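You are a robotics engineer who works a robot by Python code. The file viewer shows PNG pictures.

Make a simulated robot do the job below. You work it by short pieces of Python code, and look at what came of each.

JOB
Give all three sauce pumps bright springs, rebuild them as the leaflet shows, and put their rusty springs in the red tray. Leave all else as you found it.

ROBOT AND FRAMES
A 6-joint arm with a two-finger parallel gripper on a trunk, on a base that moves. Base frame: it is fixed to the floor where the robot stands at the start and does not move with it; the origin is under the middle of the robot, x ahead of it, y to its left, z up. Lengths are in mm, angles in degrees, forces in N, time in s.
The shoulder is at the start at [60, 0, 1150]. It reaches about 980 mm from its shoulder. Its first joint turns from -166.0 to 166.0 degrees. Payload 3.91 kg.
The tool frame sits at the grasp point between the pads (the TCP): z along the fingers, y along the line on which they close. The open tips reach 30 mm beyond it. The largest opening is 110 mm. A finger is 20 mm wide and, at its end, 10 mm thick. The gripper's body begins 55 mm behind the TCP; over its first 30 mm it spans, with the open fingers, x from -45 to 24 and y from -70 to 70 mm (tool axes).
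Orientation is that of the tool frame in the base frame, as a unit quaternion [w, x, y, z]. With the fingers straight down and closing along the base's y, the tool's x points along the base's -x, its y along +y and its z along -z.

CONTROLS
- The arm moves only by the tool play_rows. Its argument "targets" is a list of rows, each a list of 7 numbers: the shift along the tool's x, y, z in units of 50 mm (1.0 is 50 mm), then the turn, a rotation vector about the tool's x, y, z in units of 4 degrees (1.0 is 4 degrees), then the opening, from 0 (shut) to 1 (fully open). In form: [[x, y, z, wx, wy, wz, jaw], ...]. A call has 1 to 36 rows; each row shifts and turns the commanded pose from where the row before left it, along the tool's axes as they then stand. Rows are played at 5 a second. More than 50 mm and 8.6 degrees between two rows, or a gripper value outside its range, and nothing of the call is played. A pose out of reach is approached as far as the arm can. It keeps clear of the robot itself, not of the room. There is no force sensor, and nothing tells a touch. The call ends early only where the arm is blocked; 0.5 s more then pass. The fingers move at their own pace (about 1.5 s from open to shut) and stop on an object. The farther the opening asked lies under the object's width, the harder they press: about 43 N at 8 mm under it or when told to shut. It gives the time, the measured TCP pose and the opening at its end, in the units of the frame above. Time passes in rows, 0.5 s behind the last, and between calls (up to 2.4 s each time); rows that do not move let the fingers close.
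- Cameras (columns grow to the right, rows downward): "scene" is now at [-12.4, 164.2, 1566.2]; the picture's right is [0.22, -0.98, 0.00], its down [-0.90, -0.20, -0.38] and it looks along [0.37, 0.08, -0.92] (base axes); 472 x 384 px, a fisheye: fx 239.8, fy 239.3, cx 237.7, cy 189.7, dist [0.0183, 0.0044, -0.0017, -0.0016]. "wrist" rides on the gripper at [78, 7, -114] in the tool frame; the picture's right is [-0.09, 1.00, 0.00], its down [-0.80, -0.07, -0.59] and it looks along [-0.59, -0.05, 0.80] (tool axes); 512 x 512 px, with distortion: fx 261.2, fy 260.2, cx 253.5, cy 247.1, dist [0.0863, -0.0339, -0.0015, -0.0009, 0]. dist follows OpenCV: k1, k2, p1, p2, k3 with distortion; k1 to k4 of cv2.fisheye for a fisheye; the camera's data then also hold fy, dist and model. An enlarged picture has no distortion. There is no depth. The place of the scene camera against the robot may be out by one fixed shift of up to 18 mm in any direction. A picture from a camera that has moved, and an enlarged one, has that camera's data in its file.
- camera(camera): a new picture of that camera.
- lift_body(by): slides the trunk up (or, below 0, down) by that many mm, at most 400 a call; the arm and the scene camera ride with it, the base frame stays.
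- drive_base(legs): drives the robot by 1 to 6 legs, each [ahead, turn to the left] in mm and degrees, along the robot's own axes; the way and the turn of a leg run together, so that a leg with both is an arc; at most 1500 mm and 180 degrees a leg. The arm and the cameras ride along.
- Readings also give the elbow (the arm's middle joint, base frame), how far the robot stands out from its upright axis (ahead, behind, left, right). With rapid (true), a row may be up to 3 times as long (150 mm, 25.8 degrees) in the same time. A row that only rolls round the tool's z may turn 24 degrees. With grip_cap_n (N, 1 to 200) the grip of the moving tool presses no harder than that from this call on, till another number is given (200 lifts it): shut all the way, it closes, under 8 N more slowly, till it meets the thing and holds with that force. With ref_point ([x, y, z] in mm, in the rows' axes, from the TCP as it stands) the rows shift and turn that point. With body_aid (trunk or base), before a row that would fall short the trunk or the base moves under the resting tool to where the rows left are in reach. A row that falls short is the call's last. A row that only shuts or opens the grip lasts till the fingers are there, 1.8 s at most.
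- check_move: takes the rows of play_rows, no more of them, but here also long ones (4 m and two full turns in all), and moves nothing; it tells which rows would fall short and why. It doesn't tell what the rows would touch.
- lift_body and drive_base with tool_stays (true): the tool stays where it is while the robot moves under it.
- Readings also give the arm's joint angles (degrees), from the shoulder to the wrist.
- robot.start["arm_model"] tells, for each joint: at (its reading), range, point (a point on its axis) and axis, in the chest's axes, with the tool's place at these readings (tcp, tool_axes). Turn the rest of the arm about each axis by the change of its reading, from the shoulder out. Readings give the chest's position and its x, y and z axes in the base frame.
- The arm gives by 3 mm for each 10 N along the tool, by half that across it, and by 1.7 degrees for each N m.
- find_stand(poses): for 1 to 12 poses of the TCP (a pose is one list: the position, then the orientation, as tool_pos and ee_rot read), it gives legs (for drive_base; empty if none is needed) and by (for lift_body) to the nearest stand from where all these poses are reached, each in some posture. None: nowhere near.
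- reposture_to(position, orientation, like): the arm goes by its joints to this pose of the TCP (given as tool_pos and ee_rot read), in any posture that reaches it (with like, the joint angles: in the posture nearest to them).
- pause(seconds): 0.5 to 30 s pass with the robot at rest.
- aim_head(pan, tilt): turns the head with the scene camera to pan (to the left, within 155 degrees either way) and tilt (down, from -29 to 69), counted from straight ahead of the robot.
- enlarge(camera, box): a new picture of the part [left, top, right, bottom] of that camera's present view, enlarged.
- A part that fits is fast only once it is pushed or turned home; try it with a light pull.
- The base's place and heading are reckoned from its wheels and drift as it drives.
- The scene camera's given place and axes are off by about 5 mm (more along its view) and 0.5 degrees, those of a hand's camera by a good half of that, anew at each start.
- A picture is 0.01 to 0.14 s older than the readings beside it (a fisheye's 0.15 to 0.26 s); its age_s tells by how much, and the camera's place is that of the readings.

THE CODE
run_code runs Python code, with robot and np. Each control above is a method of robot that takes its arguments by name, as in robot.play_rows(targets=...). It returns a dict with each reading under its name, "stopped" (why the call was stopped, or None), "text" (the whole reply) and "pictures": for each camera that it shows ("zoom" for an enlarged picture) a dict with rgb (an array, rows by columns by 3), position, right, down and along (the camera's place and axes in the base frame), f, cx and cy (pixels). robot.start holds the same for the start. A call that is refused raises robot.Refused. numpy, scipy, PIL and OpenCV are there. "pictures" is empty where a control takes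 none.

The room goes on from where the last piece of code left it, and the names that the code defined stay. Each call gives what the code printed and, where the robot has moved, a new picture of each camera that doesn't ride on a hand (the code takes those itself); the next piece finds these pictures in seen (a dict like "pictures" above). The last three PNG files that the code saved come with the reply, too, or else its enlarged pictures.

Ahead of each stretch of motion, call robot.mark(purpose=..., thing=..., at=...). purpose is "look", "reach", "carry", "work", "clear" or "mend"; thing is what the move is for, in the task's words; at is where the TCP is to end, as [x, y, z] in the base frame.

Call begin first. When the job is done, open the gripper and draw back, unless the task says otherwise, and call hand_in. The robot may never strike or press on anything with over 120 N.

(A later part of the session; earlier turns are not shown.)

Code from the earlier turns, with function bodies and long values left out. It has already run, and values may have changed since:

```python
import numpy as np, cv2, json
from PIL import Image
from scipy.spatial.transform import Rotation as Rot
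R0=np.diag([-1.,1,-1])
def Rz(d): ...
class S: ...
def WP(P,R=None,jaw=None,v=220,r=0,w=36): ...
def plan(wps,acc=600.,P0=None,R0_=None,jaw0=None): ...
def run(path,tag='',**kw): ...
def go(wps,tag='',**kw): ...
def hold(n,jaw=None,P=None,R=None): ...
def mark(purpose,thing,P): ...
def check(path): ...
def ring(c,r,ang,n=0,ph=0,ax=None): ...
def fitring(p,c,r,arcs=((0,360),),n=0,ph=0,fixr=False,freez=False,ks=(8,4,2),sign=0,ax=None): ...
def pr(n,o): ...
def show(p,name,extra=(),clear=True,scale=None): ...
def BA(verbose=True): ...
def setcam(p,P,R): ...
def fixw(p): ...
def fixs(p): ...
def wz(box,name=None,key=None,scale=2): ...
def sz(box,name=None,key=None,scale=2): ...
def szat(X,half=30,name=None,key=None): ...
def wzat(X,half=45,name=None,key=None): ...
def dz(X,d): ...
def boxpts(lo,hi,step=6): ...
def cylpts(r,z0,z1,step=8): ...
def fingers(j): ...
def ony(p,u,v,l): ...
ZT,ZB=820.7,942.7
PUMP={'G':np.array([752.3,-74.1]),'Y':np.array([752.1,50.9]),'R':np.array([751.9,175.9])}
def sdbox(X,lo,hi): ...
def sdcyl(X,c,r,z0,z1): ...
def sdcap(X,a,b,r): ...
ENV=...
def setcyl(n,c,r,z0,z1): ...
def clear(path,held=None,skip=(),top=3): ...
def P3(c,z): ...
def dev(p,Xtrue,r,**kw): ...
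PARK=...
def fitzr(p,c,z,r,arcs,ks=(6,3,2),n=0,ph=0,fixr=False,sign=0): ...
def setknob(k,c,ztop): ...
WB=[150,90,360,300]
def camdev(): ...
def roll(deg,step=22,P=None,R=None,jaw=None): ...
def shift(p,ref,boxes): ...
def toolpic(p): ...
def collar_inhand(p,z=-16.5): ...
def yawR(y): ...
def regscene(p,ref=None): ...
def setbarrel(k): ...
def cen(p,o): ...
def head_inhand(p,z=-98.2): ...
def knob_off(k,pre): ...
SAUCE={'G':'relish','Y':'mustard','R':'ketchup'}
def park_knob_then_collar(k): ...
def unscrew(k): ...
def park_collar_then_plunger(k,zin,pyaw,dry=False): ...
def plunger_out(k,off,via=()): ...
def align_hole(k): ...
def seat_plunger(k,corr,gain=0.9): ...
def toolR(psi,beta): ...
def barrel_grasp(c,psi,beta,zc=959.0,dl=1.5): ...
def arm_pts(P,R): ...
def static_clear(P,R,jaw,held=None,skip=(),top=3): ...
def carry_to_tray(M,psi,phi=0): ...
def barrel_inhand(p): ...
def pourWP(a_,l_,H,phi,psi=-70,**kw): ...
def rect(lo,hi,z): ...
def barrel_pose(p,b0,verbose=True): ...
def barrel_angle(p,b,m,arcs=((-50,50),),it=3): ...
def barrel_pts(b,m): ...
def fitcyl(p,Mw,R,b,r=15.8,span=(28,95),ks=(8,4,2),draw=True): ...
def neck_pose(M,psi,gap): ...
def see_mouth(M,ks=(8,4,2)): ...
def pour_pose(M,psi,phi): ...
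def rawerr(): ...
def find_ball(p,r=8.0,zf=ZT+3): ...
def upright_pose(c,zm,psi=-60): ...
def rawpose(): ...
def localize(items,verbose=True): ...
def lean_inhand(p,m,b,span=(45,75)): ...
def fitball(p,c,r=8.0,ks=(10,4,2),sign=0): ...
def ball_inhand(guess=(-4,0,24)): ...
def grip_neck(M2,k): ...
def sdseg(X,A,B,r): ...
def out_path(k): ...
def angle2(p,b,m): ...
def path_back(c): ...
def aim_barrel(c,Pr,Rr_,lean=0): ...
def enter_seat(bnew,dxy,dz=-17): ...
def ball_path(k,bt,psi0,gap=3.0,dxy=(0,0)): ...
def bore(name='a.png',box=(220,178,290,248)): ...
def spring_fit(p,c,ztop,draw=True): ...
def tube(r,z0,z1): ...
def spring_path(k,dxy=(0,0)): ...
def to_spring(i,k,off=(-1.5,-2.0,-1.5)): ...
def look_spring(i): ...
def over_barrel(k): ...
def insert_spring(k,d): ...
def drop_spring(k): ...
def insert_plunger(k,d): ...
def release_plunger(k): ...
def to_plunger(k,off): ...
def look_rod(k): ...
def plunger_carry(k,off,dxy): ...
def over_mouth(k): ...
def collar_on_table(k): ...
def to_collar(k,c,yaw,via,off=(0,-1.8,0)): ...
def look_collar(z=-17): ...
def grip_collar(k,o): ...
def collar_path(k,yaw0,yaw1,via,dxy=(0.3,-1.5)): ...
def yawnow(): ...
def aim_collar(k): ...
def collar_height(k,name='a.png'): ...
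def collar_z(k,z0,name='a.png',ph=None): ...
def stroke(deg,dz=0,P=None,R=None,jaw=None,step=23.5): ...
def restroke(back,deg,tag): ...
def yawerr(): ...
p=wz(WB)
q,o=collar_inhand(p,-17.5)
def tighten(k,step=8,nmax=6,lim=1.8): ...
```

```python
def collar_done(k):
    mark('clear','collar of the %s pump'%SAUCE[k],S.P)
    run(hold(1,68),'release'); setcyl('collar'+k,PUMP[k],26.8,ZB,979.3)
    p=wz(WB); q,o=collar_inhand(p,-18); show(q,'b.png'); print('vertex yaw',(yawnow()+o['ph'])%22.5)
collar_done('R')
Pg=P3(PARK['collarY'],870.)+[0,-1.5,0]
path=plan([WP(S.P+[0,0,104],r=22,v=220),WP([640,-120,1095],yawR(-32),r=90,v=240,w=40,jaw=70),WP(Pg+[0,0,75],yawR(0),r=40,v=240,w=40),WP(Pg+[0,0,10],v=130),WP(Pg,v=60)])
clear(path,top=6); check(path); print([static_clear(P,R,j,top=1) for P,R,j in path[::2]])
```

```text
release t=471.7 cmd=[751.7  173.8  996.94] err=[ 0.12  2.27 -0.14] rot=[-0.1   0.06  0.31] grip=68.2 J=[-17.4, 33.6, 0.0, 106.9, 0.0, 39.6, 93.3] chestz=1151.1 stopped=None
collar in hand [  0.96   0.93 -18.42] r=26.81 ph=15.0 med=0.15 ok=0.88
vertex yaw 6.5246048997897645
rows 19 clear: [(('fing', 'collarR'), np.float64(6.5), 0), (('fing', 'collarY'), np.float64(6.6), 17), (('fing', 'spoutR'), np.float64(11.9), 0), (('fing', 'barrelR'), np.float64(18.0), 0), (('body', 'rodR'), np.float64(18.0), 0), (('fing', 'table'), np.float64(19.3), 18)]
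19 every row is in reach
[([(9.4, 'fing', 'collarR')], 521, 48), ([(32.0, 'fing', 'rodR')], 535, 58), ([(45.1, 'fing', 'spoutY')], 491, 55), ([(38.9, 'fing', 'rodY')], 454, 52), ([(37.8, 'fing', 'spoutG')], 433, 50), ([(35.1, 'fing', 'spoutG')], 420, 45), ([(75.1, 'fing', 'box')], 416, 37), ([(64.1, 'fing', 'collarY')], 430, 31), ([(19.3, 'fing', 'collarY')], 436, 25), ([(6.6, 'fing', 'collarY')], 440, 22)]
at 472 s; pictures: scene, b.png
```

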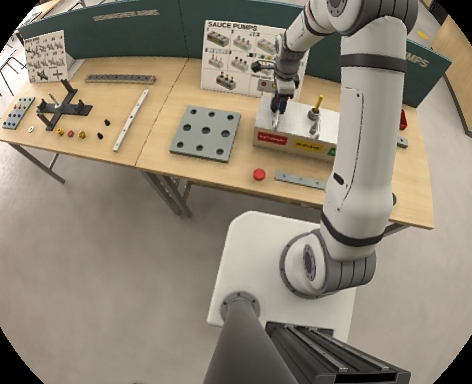

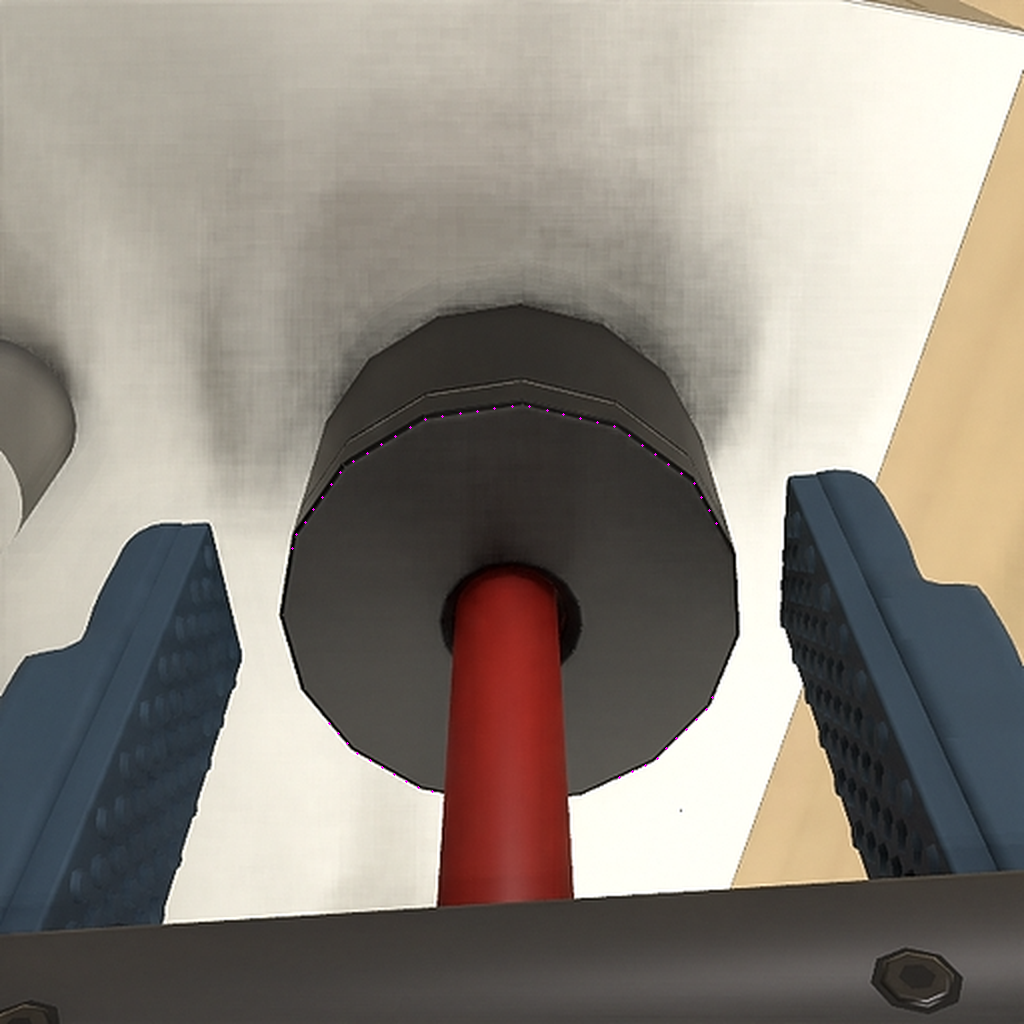

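```python
path=[(P,R,76 if j==70 else j) for P,R,j in path]
mark('reach','collar of the mustard pump',Pg)
run(path,'at collar Y'); print(rawerr())
def look_collar(z=-17.5):
    p=wz(WB); q=toolpic(p); best=None
    o0=fitring(q,[0,0,z],26.5,arcs=((-75,75),),fixr=True,ks=(30,12,4),sign=1); q['draw']=[]
    for ph in (11.25,4,18):
        q['draw']=[]; o=fitring(q,o0['c'],26.81,arcs=((115,245),(-75,75)),n=16,ph=ph,fixr=True,freez=True,ks=(8,4,2))
        if best is None or o['rms']<best['rms']: best=o
    q['draw']=[best['uv']]; pr('collar',best); show(q,'a.png'); return best
o=look_collar()
```

```text
at collar Y t=475.9 cmd=[ 555.  -296.5  870. ] err=[-0.95  3.62 -2.2 ] rot=[ 0.    0.   -0.09] grip=76.3 J=[46.8, 42.3, 0.0, 122.5, 0.7, 15.3, -47.2] chestz=1151.1 stopped=None
(array([-0.7,  4.4, -0.6]), array([ 0.2 , -0.11, -0.13]))
collar [  1.07  -3.03 -16.78] r=26.81 ph=9.0 med=0.24 ok=0.94
at 476 s; pictures: scene, a.png
```

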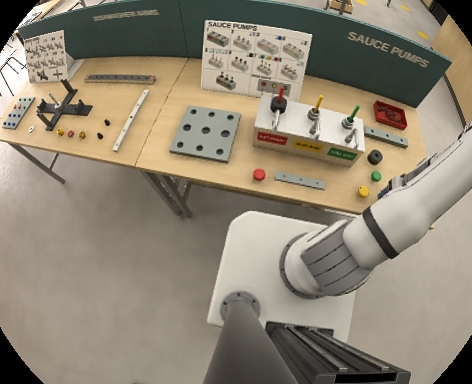

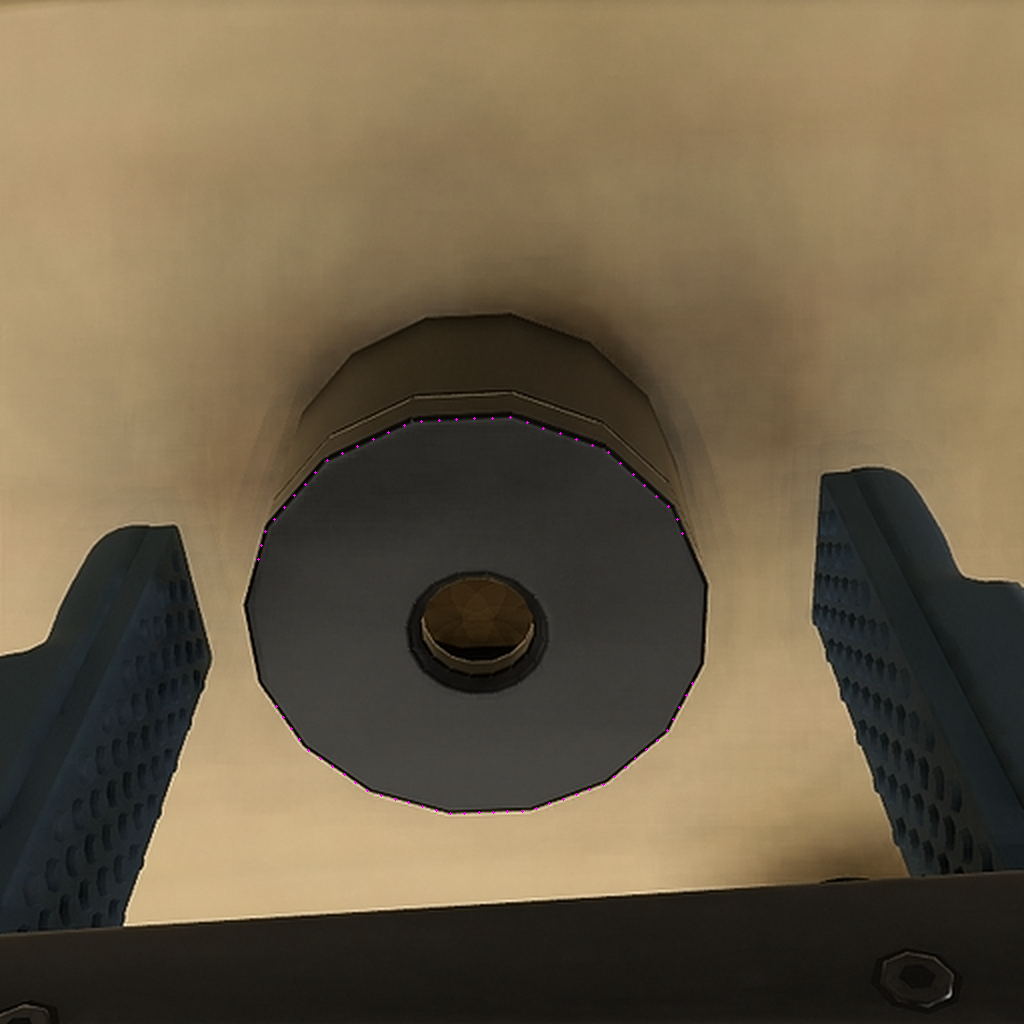

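```python
oG=collar_on_table('G'); CG_=oG['c'][:2]
KN={}
for k in 'GYR':
    ps=regscene(szat(P3(PARK['knob'+k],840),14)); c=np.array(PARK['knob'+k],float)
    im=ps['rgb'].astype(float)
    o_=fitring(ps,P3(c,847.9),16.5,ks=(30,10,3),fixr=True); 
    d=c-ps['position'][:2]; th=np.degrees(np.arctan2(d[1],d[0]))
    o2=fitring(ps,P3(o_['c'],843.5),20.5,arcs=((th-90,th+90),),ks=(20,8,3),fixr=True); pr('knob top '+k,o_); pr('   rim',o2); print(ps['reg']); KN[k]=o2['c'][:2]
    show(ps,'k%s.png'%k,scale=1)
Image.fromarray(np.hstack([np.array(Image.open('k%s.png'%k)) for k in 'GYR'])).save('b.png')
def grip_collar(k,o):
    P1=S.P+S.R@R0.T@np.array([o['c'][0],o['c'][1],0])*0.9; R1=Rz(((o['ph']%22.5)-11.25))@S.R
    run([(P1,R1,S.jaw-10),(P1,R1,0)],'grip collar'); assert 49<S.last['grip_width']<54
    o=look_collar(); ENV.pop('collar'+k); return o
oc=grip_collar('Y',o)
path=collar_path('Y',yawnow(),67.5,[(0.45,[590,-200,1118])],dxy=(0.6,-2.0))
```

```text
collar G [ 724.29 -240.22  853.4 ] r=26.81 ph=68.9 med=0.23 ok=1.00
flats at 12.620965049907952 reg (array([0.95, 2.55]), 7)
knob top G [ 638.75 -240.16  847.9 ] r=16.50 ph=0.0 med=0.34 ok=0.93
   rim [ 639.18 -240.72  843.5 ] r=20.50 ph=0.0 med=0.26 ok=1.00
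(array([0.75, 2.65]), 2)
knob top Y [ 559.94 -184.86  847.9 ] r=16.50 ph=0.0 med=0.40 ok=0.93
   rim [ 560.34 -185.04  843.5 ] r=20.50 ph=0.0 med=0.20 ok=1.00
None
knob top R [538.49 194.78 847.9 ] r=16.50 ph=0.0 med=0.17 ok=0.81
   rim [539.19 194.85 843.5 ] r=20.50 ph=0.0 med=0.24 ok=1.00
None
grip collar t=477.1 cmd=[ 555.97 -299.23  870.  ] err=[-0.51  4.54  0.1 ] rot=[ 0.12 -0.11 -0.06] grip=52.0 J=[47.0, 42.3, 0.0, 122.1, 0.5, 15.7, -45.0] chestz=1151.1 stopped=None
collar [ -0.73  -0.06 -16.99] r=26.81 ph=11.5 med=0.09 ok=0.80
[(18.3, 'held', 'table'), (48.6, 'held', 'table'), (70.7, 'held', 'knobG'), (99.7, 'held', 'knobG'), (115.2, 'held', 'box'), (116.0, 'fing', 'spoutG'), (98.2, 'held', 'spoutG'), (73.8, 'held', 'spoutG'), (50.3, 'held', 'spoutG'), (45.0, 'held', 'spoutG'), (44.1, 'held', 'rodG'), (46.2, 'held', 'rodY'), (28.2, 'held', 'rodY'), (25.5, 'held', 'rodY'), (15.7, 'held', 'rodY'), (5.6, 'held', 'rodY'), (5.2, 'held', 'rodY'), (5.2, 'held', 'rodY')]
18 every row is in reach
at 477 s; pictures: scene, kR.png, b.png, a.png
```

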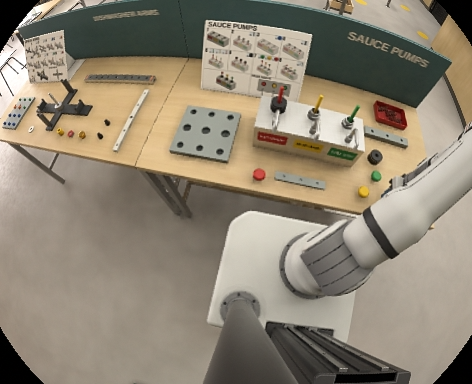

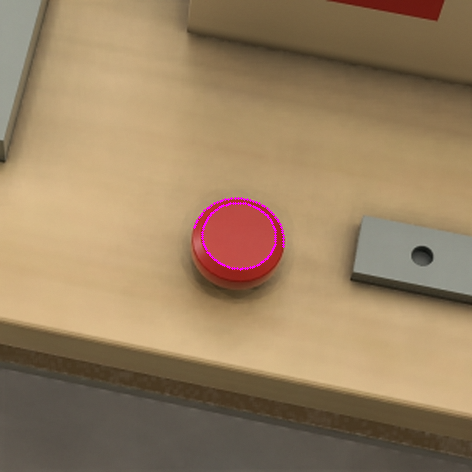

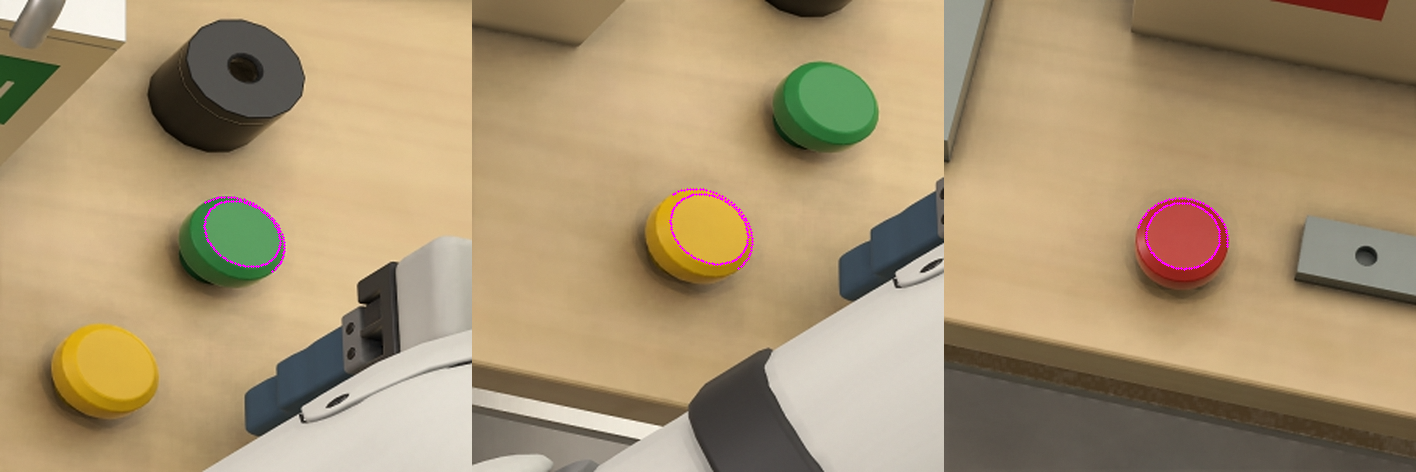

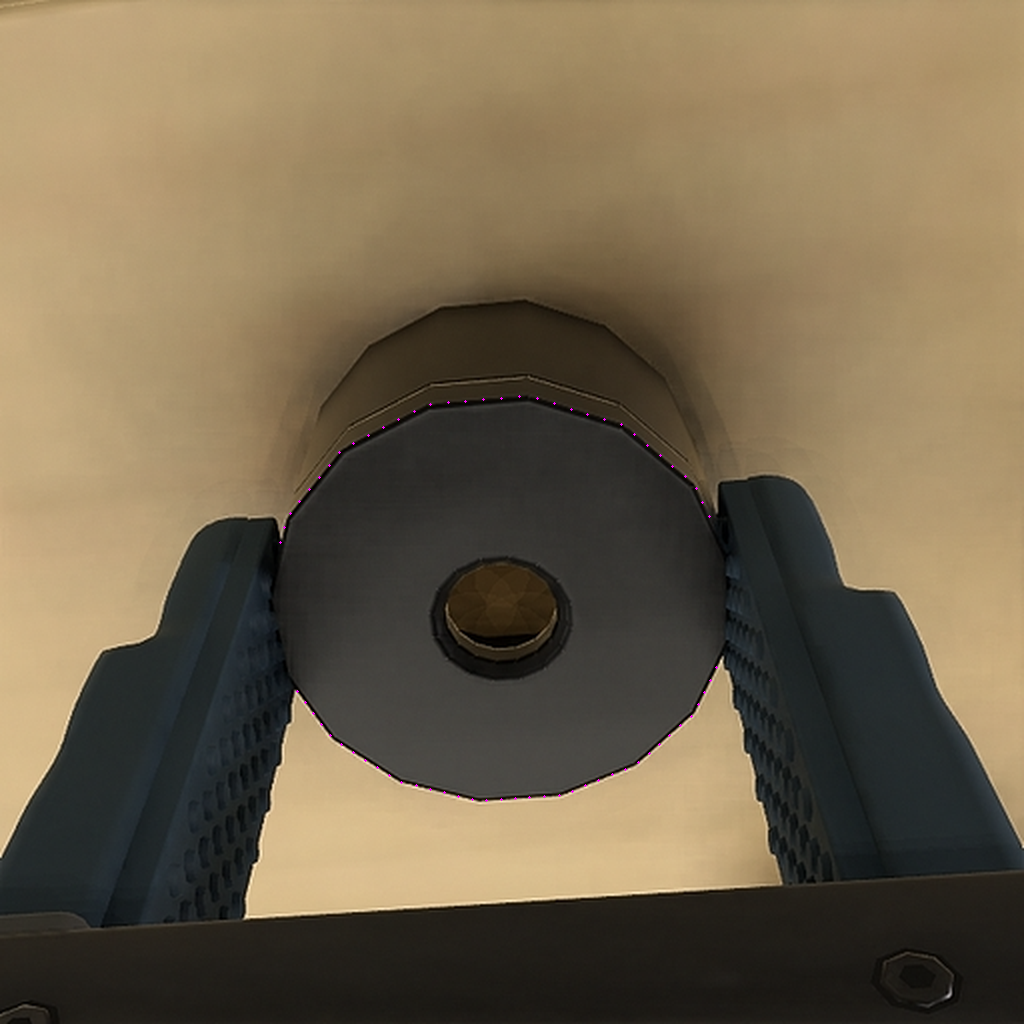

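```python
def aim_collar(k,oc):
    y=yawnow(); p=wz([190,100,320,230])
    o=fitring(p,P3(S.P[:2],957.5),20.5,arcs=((y+180-48,y+180+48),),ks=(24,8,2),fixr=True,sign=-1); pr('flange',o)
    show(p,'a.png'); hole=S.P[:2]+(Rz(y)@oc['c'])[:2]; print('flange-collar',o['c'][:2]-hole)
    p2=wz([232,192,278,238]); im=p2['rgb'].astype(float); p2['rgb']=(255*(im/255)**0.6).astype(np.uint8)
    r_=fitring(p2,P3(hole,1043.5),5.95,arcs=((y-55,y+55),),ks=(40,14,4),fixr=True,sign=1); pr('rod tip',r_); print('rod-collar',r_['c'][:2]-hole)
    show(p2,'b.png',extra=[ring(P3(hole,1043.5),5.95,np.arange(0,360,6.))])
    return o['c'][:2]-hole,r_['c'][:2]-hole
mark('carry','collar of the mustard pump',P3(PUMP['Y'],1003))
run(path,'collar over Y'); print(rawerr())
df,dr=aim_collar('Y',oc)
```

```text
collar over Y t=481.1 cmd=[ 752.7   48.9 1074. ] err=[1.   2.97 0.2 ] rot=[ 0.36  0.28 -0.25] grip=52.0 J=[-3.3, 24.0, 0.0, 108.4, 0.6, 47.7, -64.2] chestz=1151.1 stopped=None
(array([-1.4 ,  1.73,  0.8 ]), array([ 0.41,  0.12, -0.19]))
flange [752.81  47.33 957.5 ] r=20.50 ph=0.0 med=0.23 ok=1.00
flange-collar [ 0.34 -0.87]
rod tip [ 752.43   48.62 1043.5 ] r=5.95 ph=0.0 med=0.23 ok=1.00
rod-collar [-0.05  0.41]
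at 481 s; pictures: scene, a.png, b.png
```

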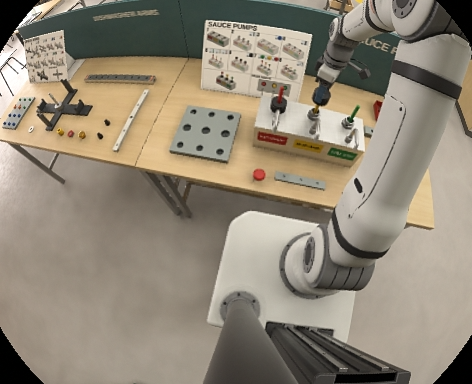

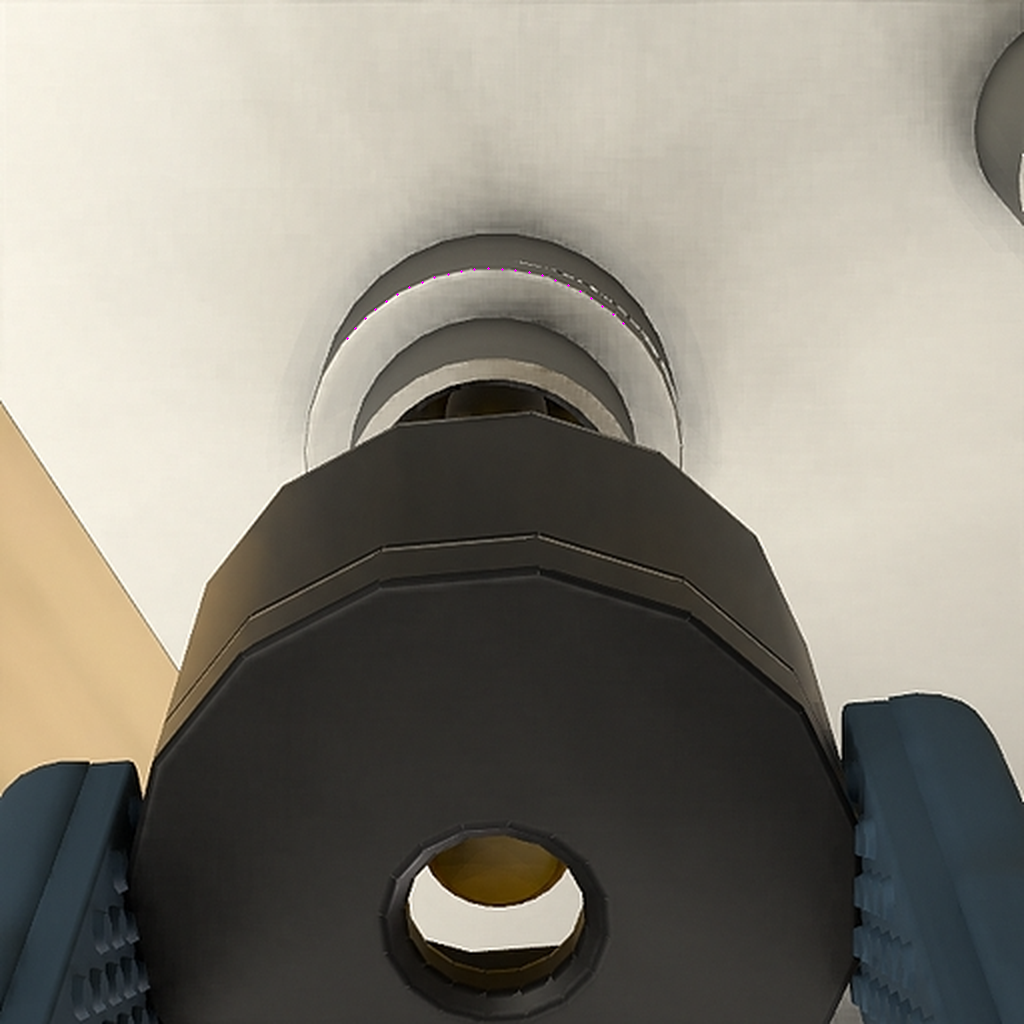

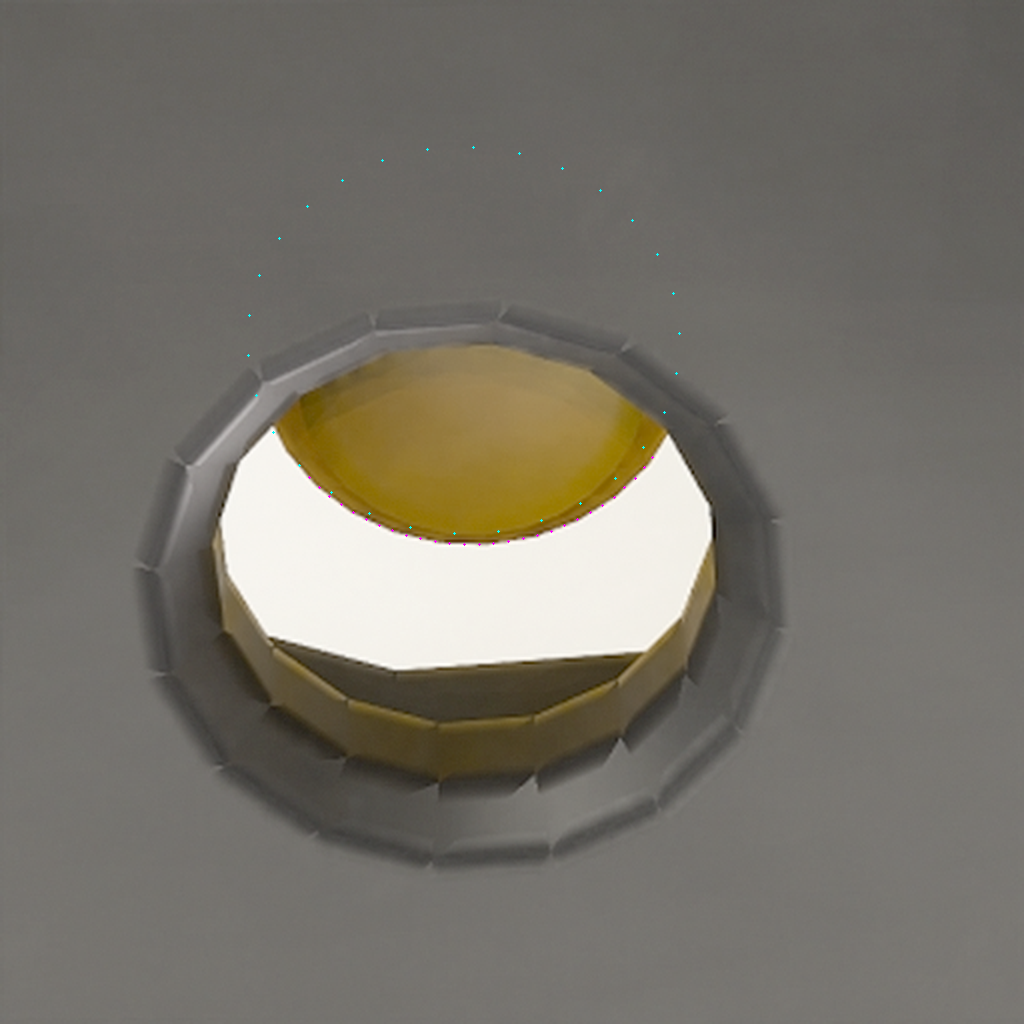

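```python
def collar_down(k,dr,df,ztop):
    P=S.P+[dr[0],dr[1],0]; P2=S.P+[df[0],df[1],0]; zr=986.9-ztop
    go([WP(P3(P,1071),v=25,r=1),WP(P3(P,1060),v=28),WP(P3(P2,zr+10),v=80),WP(P3(P2,zr-2.3),v=22)],'collar down'); print(rawerr())
    z=collar_z(k,987); p=wz(WB); q,o=collar_inhand(p,ztop); show(q,'b.png'); return z
z=collar_down('Y',(0,0.1),(0.1,-0.4),oc['c'][2])
```

```text
collar down t=483.2 cmd=[ 752.8    48.5  1001.59] err=[-1.03  2.15  2.01] rot=[ 0.43  0.19 -0.15] grip=51.7 J=[-3.2, 30.8, 0.0, 110.9, 0.8, 38.6, -64.6] chestz=1151.3 stopped=None
(array([-2.19,  1.41,  1.51]), array([ 0.49,  0.19, -0.22]))
 far top: top z 988.16 (med 0.66 n 28)
 near bottom: top z 987.95 (med 0.28 n 46)
 reg (array([0.35, 1.65]), 3)
collar in hand [ -0.23  -0.03 -17.19] r=26.81 ph=13.4 med=0.18 ok=0.81
at 483 s; pictures: scene, a.png, b.png
```

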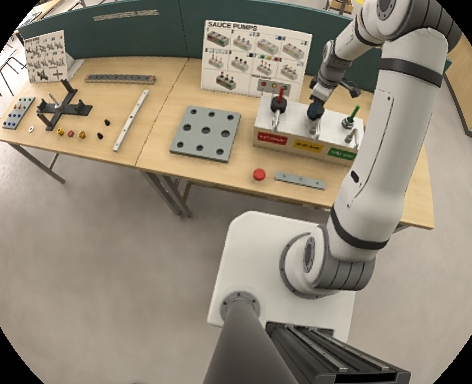

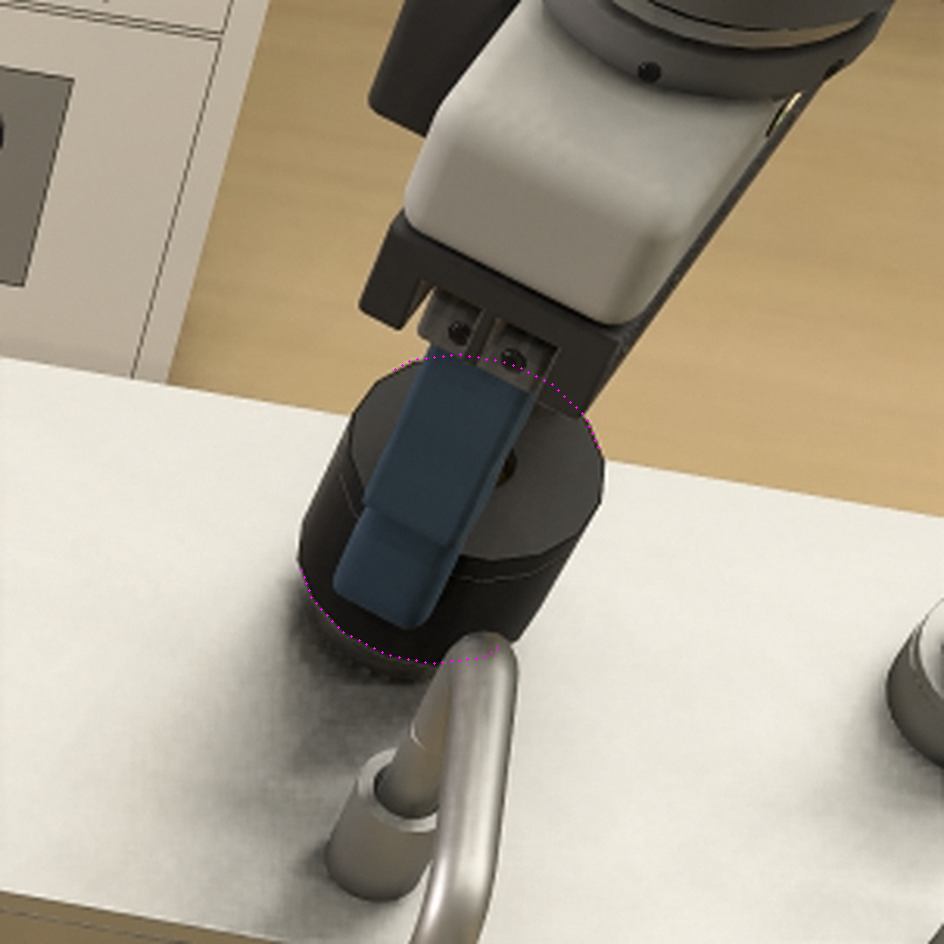

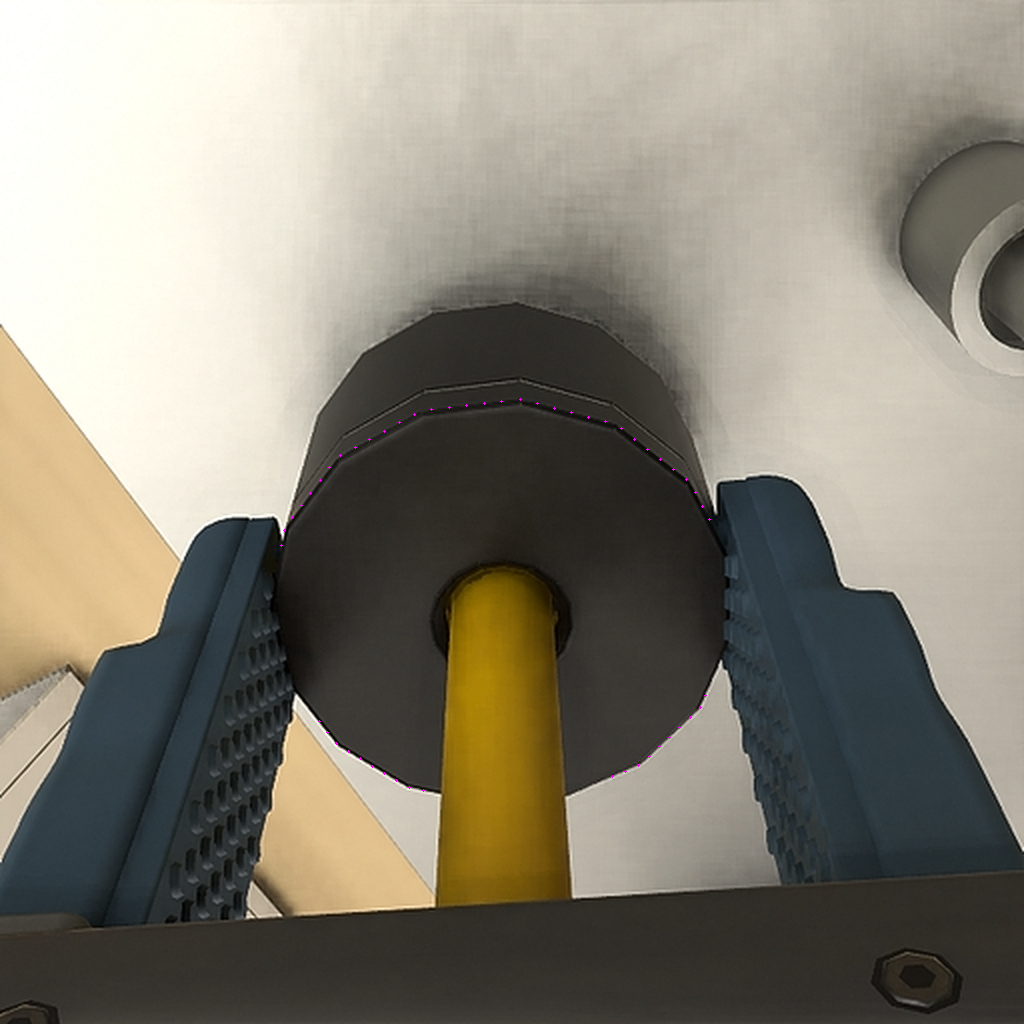

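```python
mark('work','collar of the mustard pump',P3(PUMP['Y'],996))
run(stroke(-225,-0.5),'screw 1'); print(rawerr())
collar_z('Y',985.5); p=wz(WB); q,o=collar_inhand(p,-17); show(q,'b.png')
```

```text
screw 1 t=485.8 cmd=[ 752.8    48.5  1001.09] err=[-1.01  2.66 -0.29] rot=[-0.22 -0.06 -0.33] grip=51.6 J=[-3.5, 30.8, 0.0, 111.1, -0.3, 38.0, 161.7] chestz=1151.3 stopped=None
(array([-0.77,  0.37,  0.01]), array([-0.06, -0.14, -0.28]))
 far top: top z 985.42 (med 0.27 n 36)
 near bottom: top z 985.45 (med 0.47 n 45)
 reg (array([0.45, 1.45]), 3)
collar in hand [ -0.46  -0.02 -16.86] r=26.81 ph=13.6 med=0.18 ok=0.96
at 486 s; pictures: scene, a.png, b.png
```

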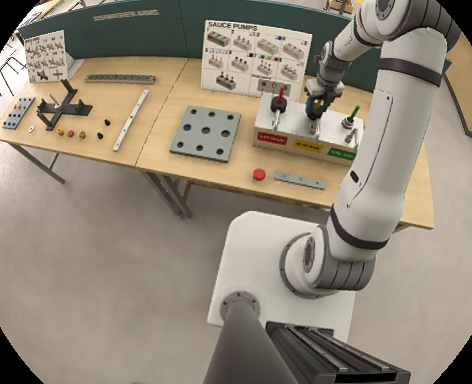

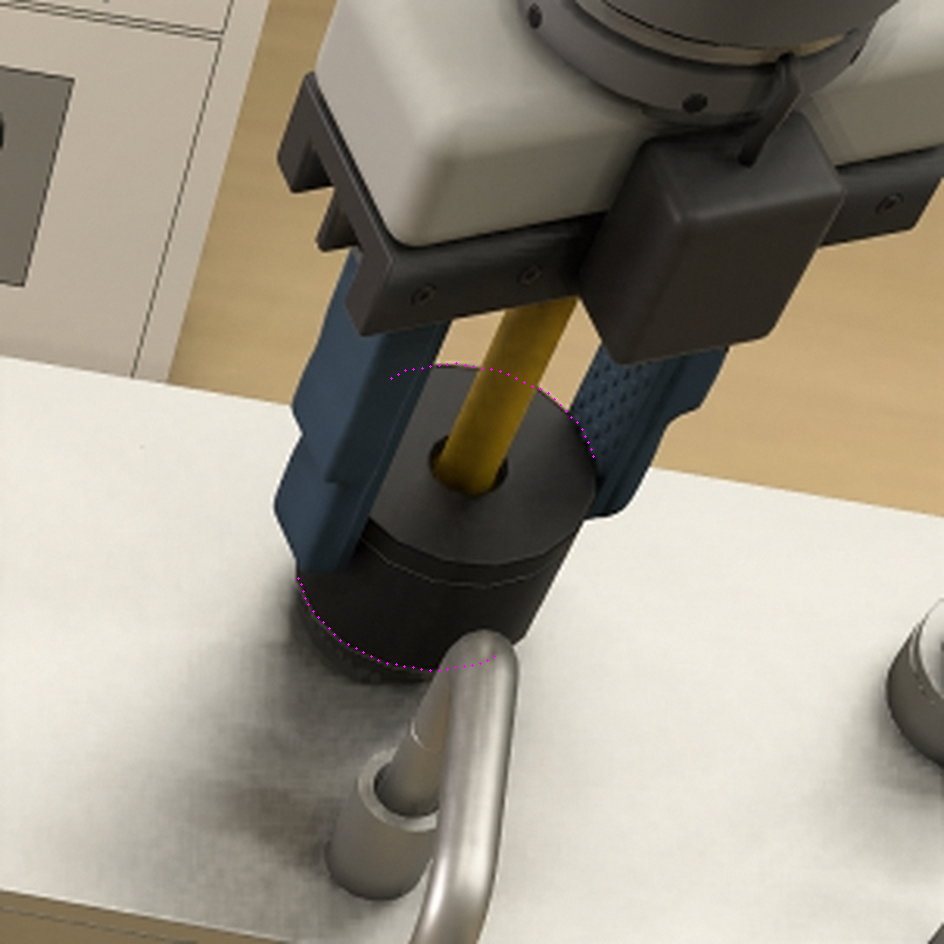

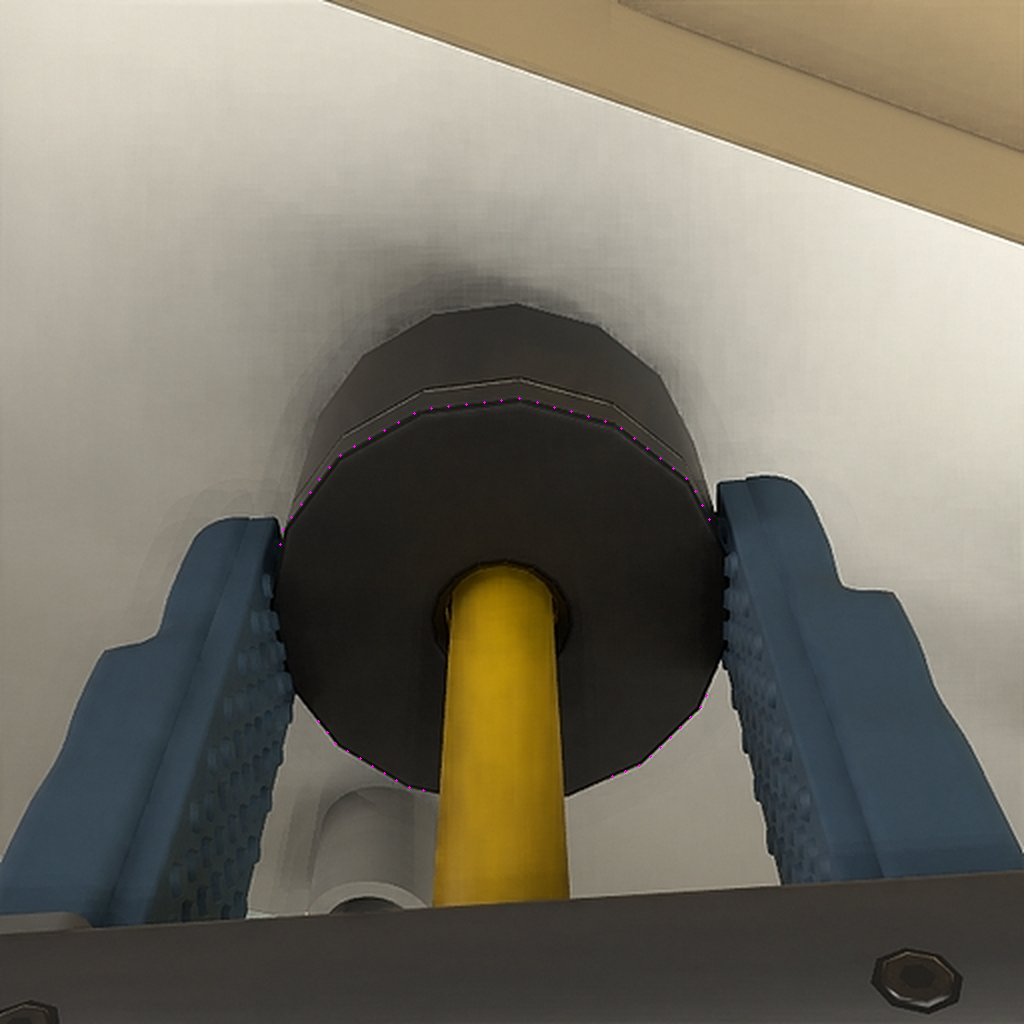

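```python
restroke(317,317,'screw 2'); z=collar_z('Y',983.2,'b.png'); assert abs(z[1]-983.2)<0.7
restroke(315,315,'screw 3'); z=collar_z('Y',981,'b.png'); assert abs(z[1]-981)<0.7
def laststroke(back,deg,slow=(6,4,3,2)):
    path=hold(1,64); path+=stroke(back,0,jaw=64); P,R,_=path[-1]; path+=[(P,R,0)]; path+=stroke(-deg,-deg*2.5/360,P,R,0)
    P,R,_=path[-1]; path+=[(P,Rz(-a)@R,0) for a in np.cumsum(slow)]
    run(path,'screw 4'); e=yawerr(); p=wz(WB); q,o=collar_inhand(p,-17); show(q,'b.png'); print('yaw %.1f error %.2f phase %.1f'%(yawnow(),e,o['ph'])); return e
e=laststroke(247.5,213); collar_z('Y',979.3)
```

```text
screw 2 t=493.7 cmd=[752.8   48.5  998.88] err=[-0.12  2.19  0.72] rot=[ 0.   0.  -0.2] grip=52.8 J=[-3.4, 31.1, 0.0, 111.2, 0.0, 37.7, 161.1] chestz=1151.3 stopped=None
(array([-0.75,  0.88,  0.12]), array([ 0.01, -0.01, -0.08])) yaw -157.5
 far top: top z 983.29 (med 0.32 n 40)
 near bottom: top z 983.23 (med 0.24 n 45)
 reg (array([-0.25,  1.65]), 3)
screw 3 t=501.3 cmd=[752.8  48.5 996.7] err=[-0.2  3.9  0.5] rot=[ 0.03 -0.11  0.03] grip=52.2 J=[-3.5, 31.3, 0.0, 111.1, 0.1, 37.5, 161.1] chestz=1151.3 stopped=None
(array([1.02, 0.56, 1.3 ]), array([ 0.03, -0.07, -0.11])) yaw -157.5
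 far top: top z 981.11 (med 0.29 n 37)
 near bottom: top z 981.00 (med 0.33 n 45)
 reg (array([-0.45,  1.6 ]), 4)
screw 4 t=508.2 cmd=[752.8   48.5  995.22] err=[ 0.9   2.15 -0.22] rot=[0.   0.   0.92] grip=53.0 J=[-3.5, 31.5, 0.0, 111.2, 0.0, 37.4, 140.7] chestz=1151.2 stopped=None
collar in hand [ -0.23   0.04 -16.43] r=26.81 ph=12.4 med=0.10 ok=0.96
yaw -138.0 error 0.92 phase 12.4
 far top: top z 979.48 (med 0.41 n 25)
 near bottom: top z 979.16 (med 0.44 n 42)
 reg (array([0. , 1.2]), 2)
at 508 s; pictures: scene, b.png, a.png
```

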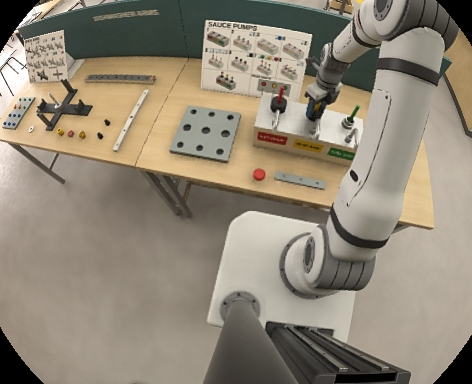

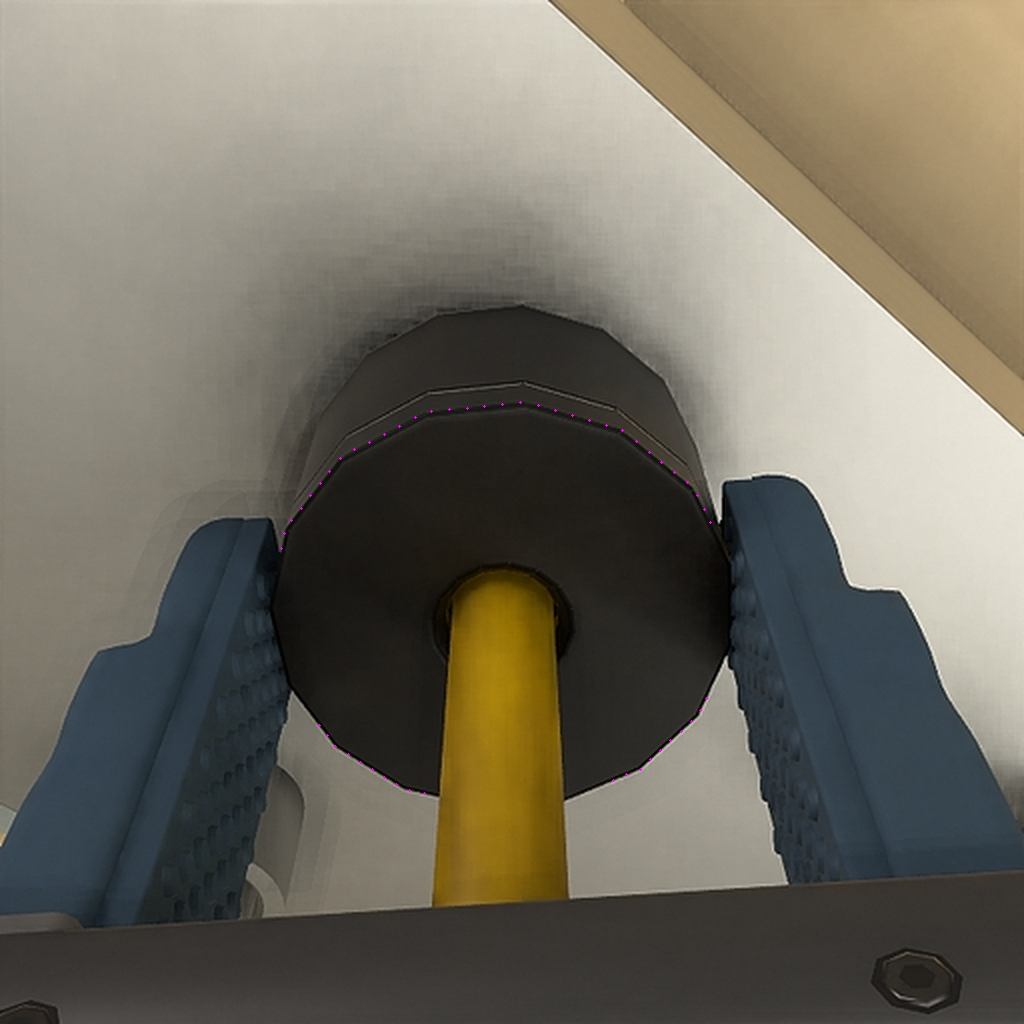

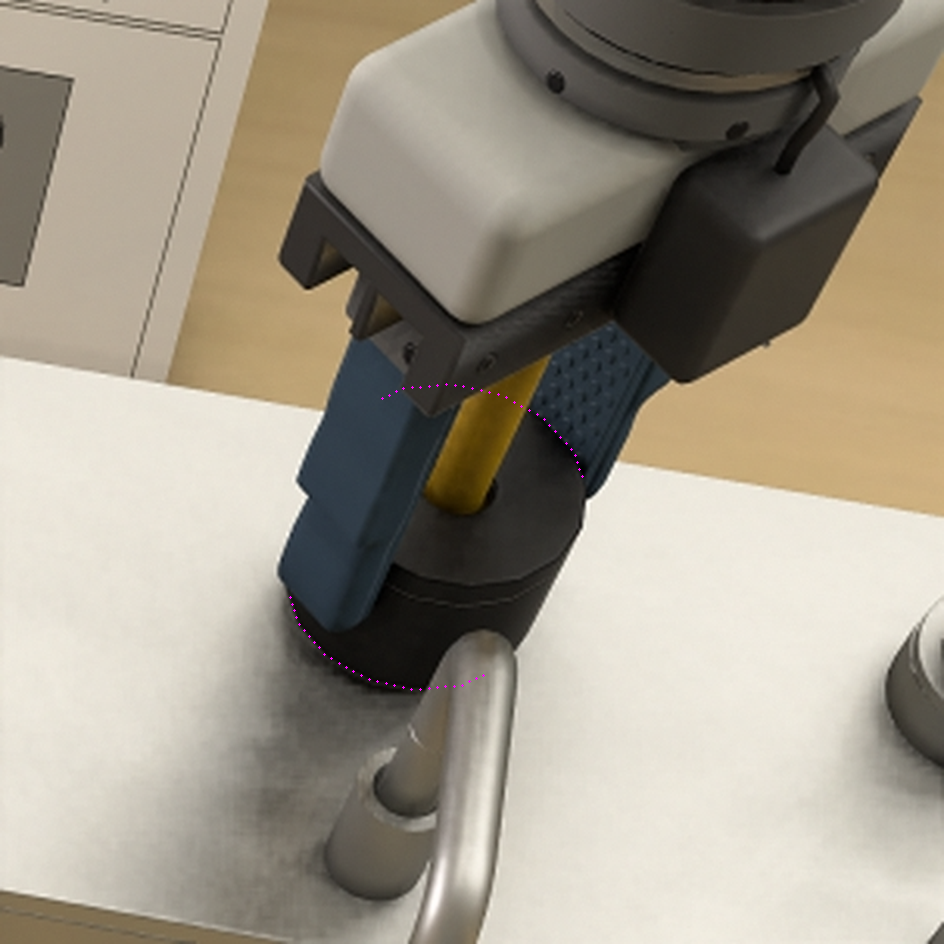

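```python
e=tighten('Y',step=4.5,nmax=2,lim=1.6)
```

```text
tighten t=508.8 cmd=[752.8   48.5  995.22] err=[ 1.51  3.37 -0.22] rot=[0.06 0.15 0.88] grip=52.9 J=[-3.4, 31.6, 0.0, 111.0, 0.1, 37.5, 145.2] chestz=1151.2 stopped=None
collar in hand [ -2.43   0.15 -12.87] r=26.81 ph=17.1 med=0.49 ok=0.87
   yaw -142.5 error 0.77 phase 17.1
at 509 s; pictures: scene, 891_zoom.png
```

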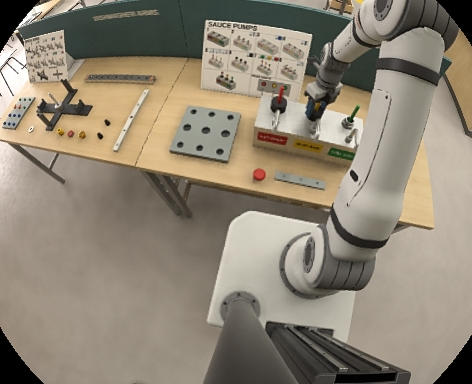

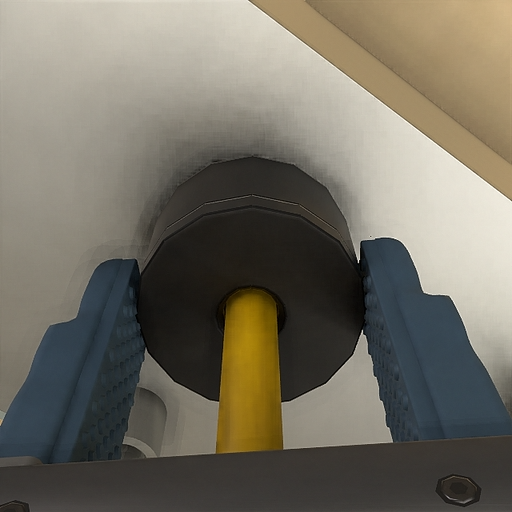

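```python
mark('clear','collar of the mustard pump',S.P)
run(hold(1,68),'release'); setcyl('collarY',PUMP['Y'],26.8,ZB,979.3); setcyl('collarG',CG_,26.8,ZT,853.4)
collar_z('Y',979.3,'b.png',ph=yawnow()+17.5)
Pg=P3(CG_,870.5)+[0.5,-2.8,0]
path=plan([WP(S.P+[0,0,106],yawR(-128),r=22,v=200,w=40),WP([735,-150,1100],yawR(-88),r=55,v=240,w=40,jaw=72),WP(Pg+[0,0,110],yawR(-60),r=45,v=240,w=40),WP(Pg+[0,0,25],yawR(-54.9),v=150,r=5),WP(Pg,v=70)])
d=clear(path,top=6); check(path); assert d>4.5
mark('reach','collar of the relish pump',Pg)
run(path,'at collar G'); print(rawerr())
o=look_collar()
```

```text
release t=509.5 cmd=[752.8   48.5  995.22] err=[0.98 1.66 0.48] rot=[ 0.    0.   -0.06] grip=68.4 J=[-3.3, 31.6, 0.0, 111.0, 0.1, 37.5, 146.0] chestz=1151.2 stopped=None
 far top: top z 979.86 (med 0.28 n 26)
 near bottom: top z 979.68 (med 0.41 n 38)
 reg (array([-0.4,  2.5]), 2)
rows 17 clear: [(('fing', 'collarY'), np.float64(4.9), 0), (('fing', 'collarG'), np.float64(8.0), 15), (('fing', 'barrelY'), np.float64(16.2), 0), (('body', 'rodY'), np.float64(16.5), 0), (('fing', 'table'), np.float64(19.8), 16), (('fing', 'rodY'), np.float64(25.2), 2)]
17 every row is in reach
at collar G t=513.5 cmd=[ 724.79 -243.02  870.5 ] err=[ 1.15  2.79 -2.9 ] rot=[ 0.19  0.17 -0.01] grip=72.4 J=[29.4, 49.4, 0.0, 102.6, 0.3, 28.3, 25.4] chestz=1151.2 stopped=None
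(array([ 1.63,  1.9 , -1.3 ]), array([0.26, 0.11, 0.01]))
collar [ -0.31  -0.73 -15.37] r=26.81 ph=12.0 med=0.13 ok=0.91
at 514 s; pictures: scene, b.png, a.png
```

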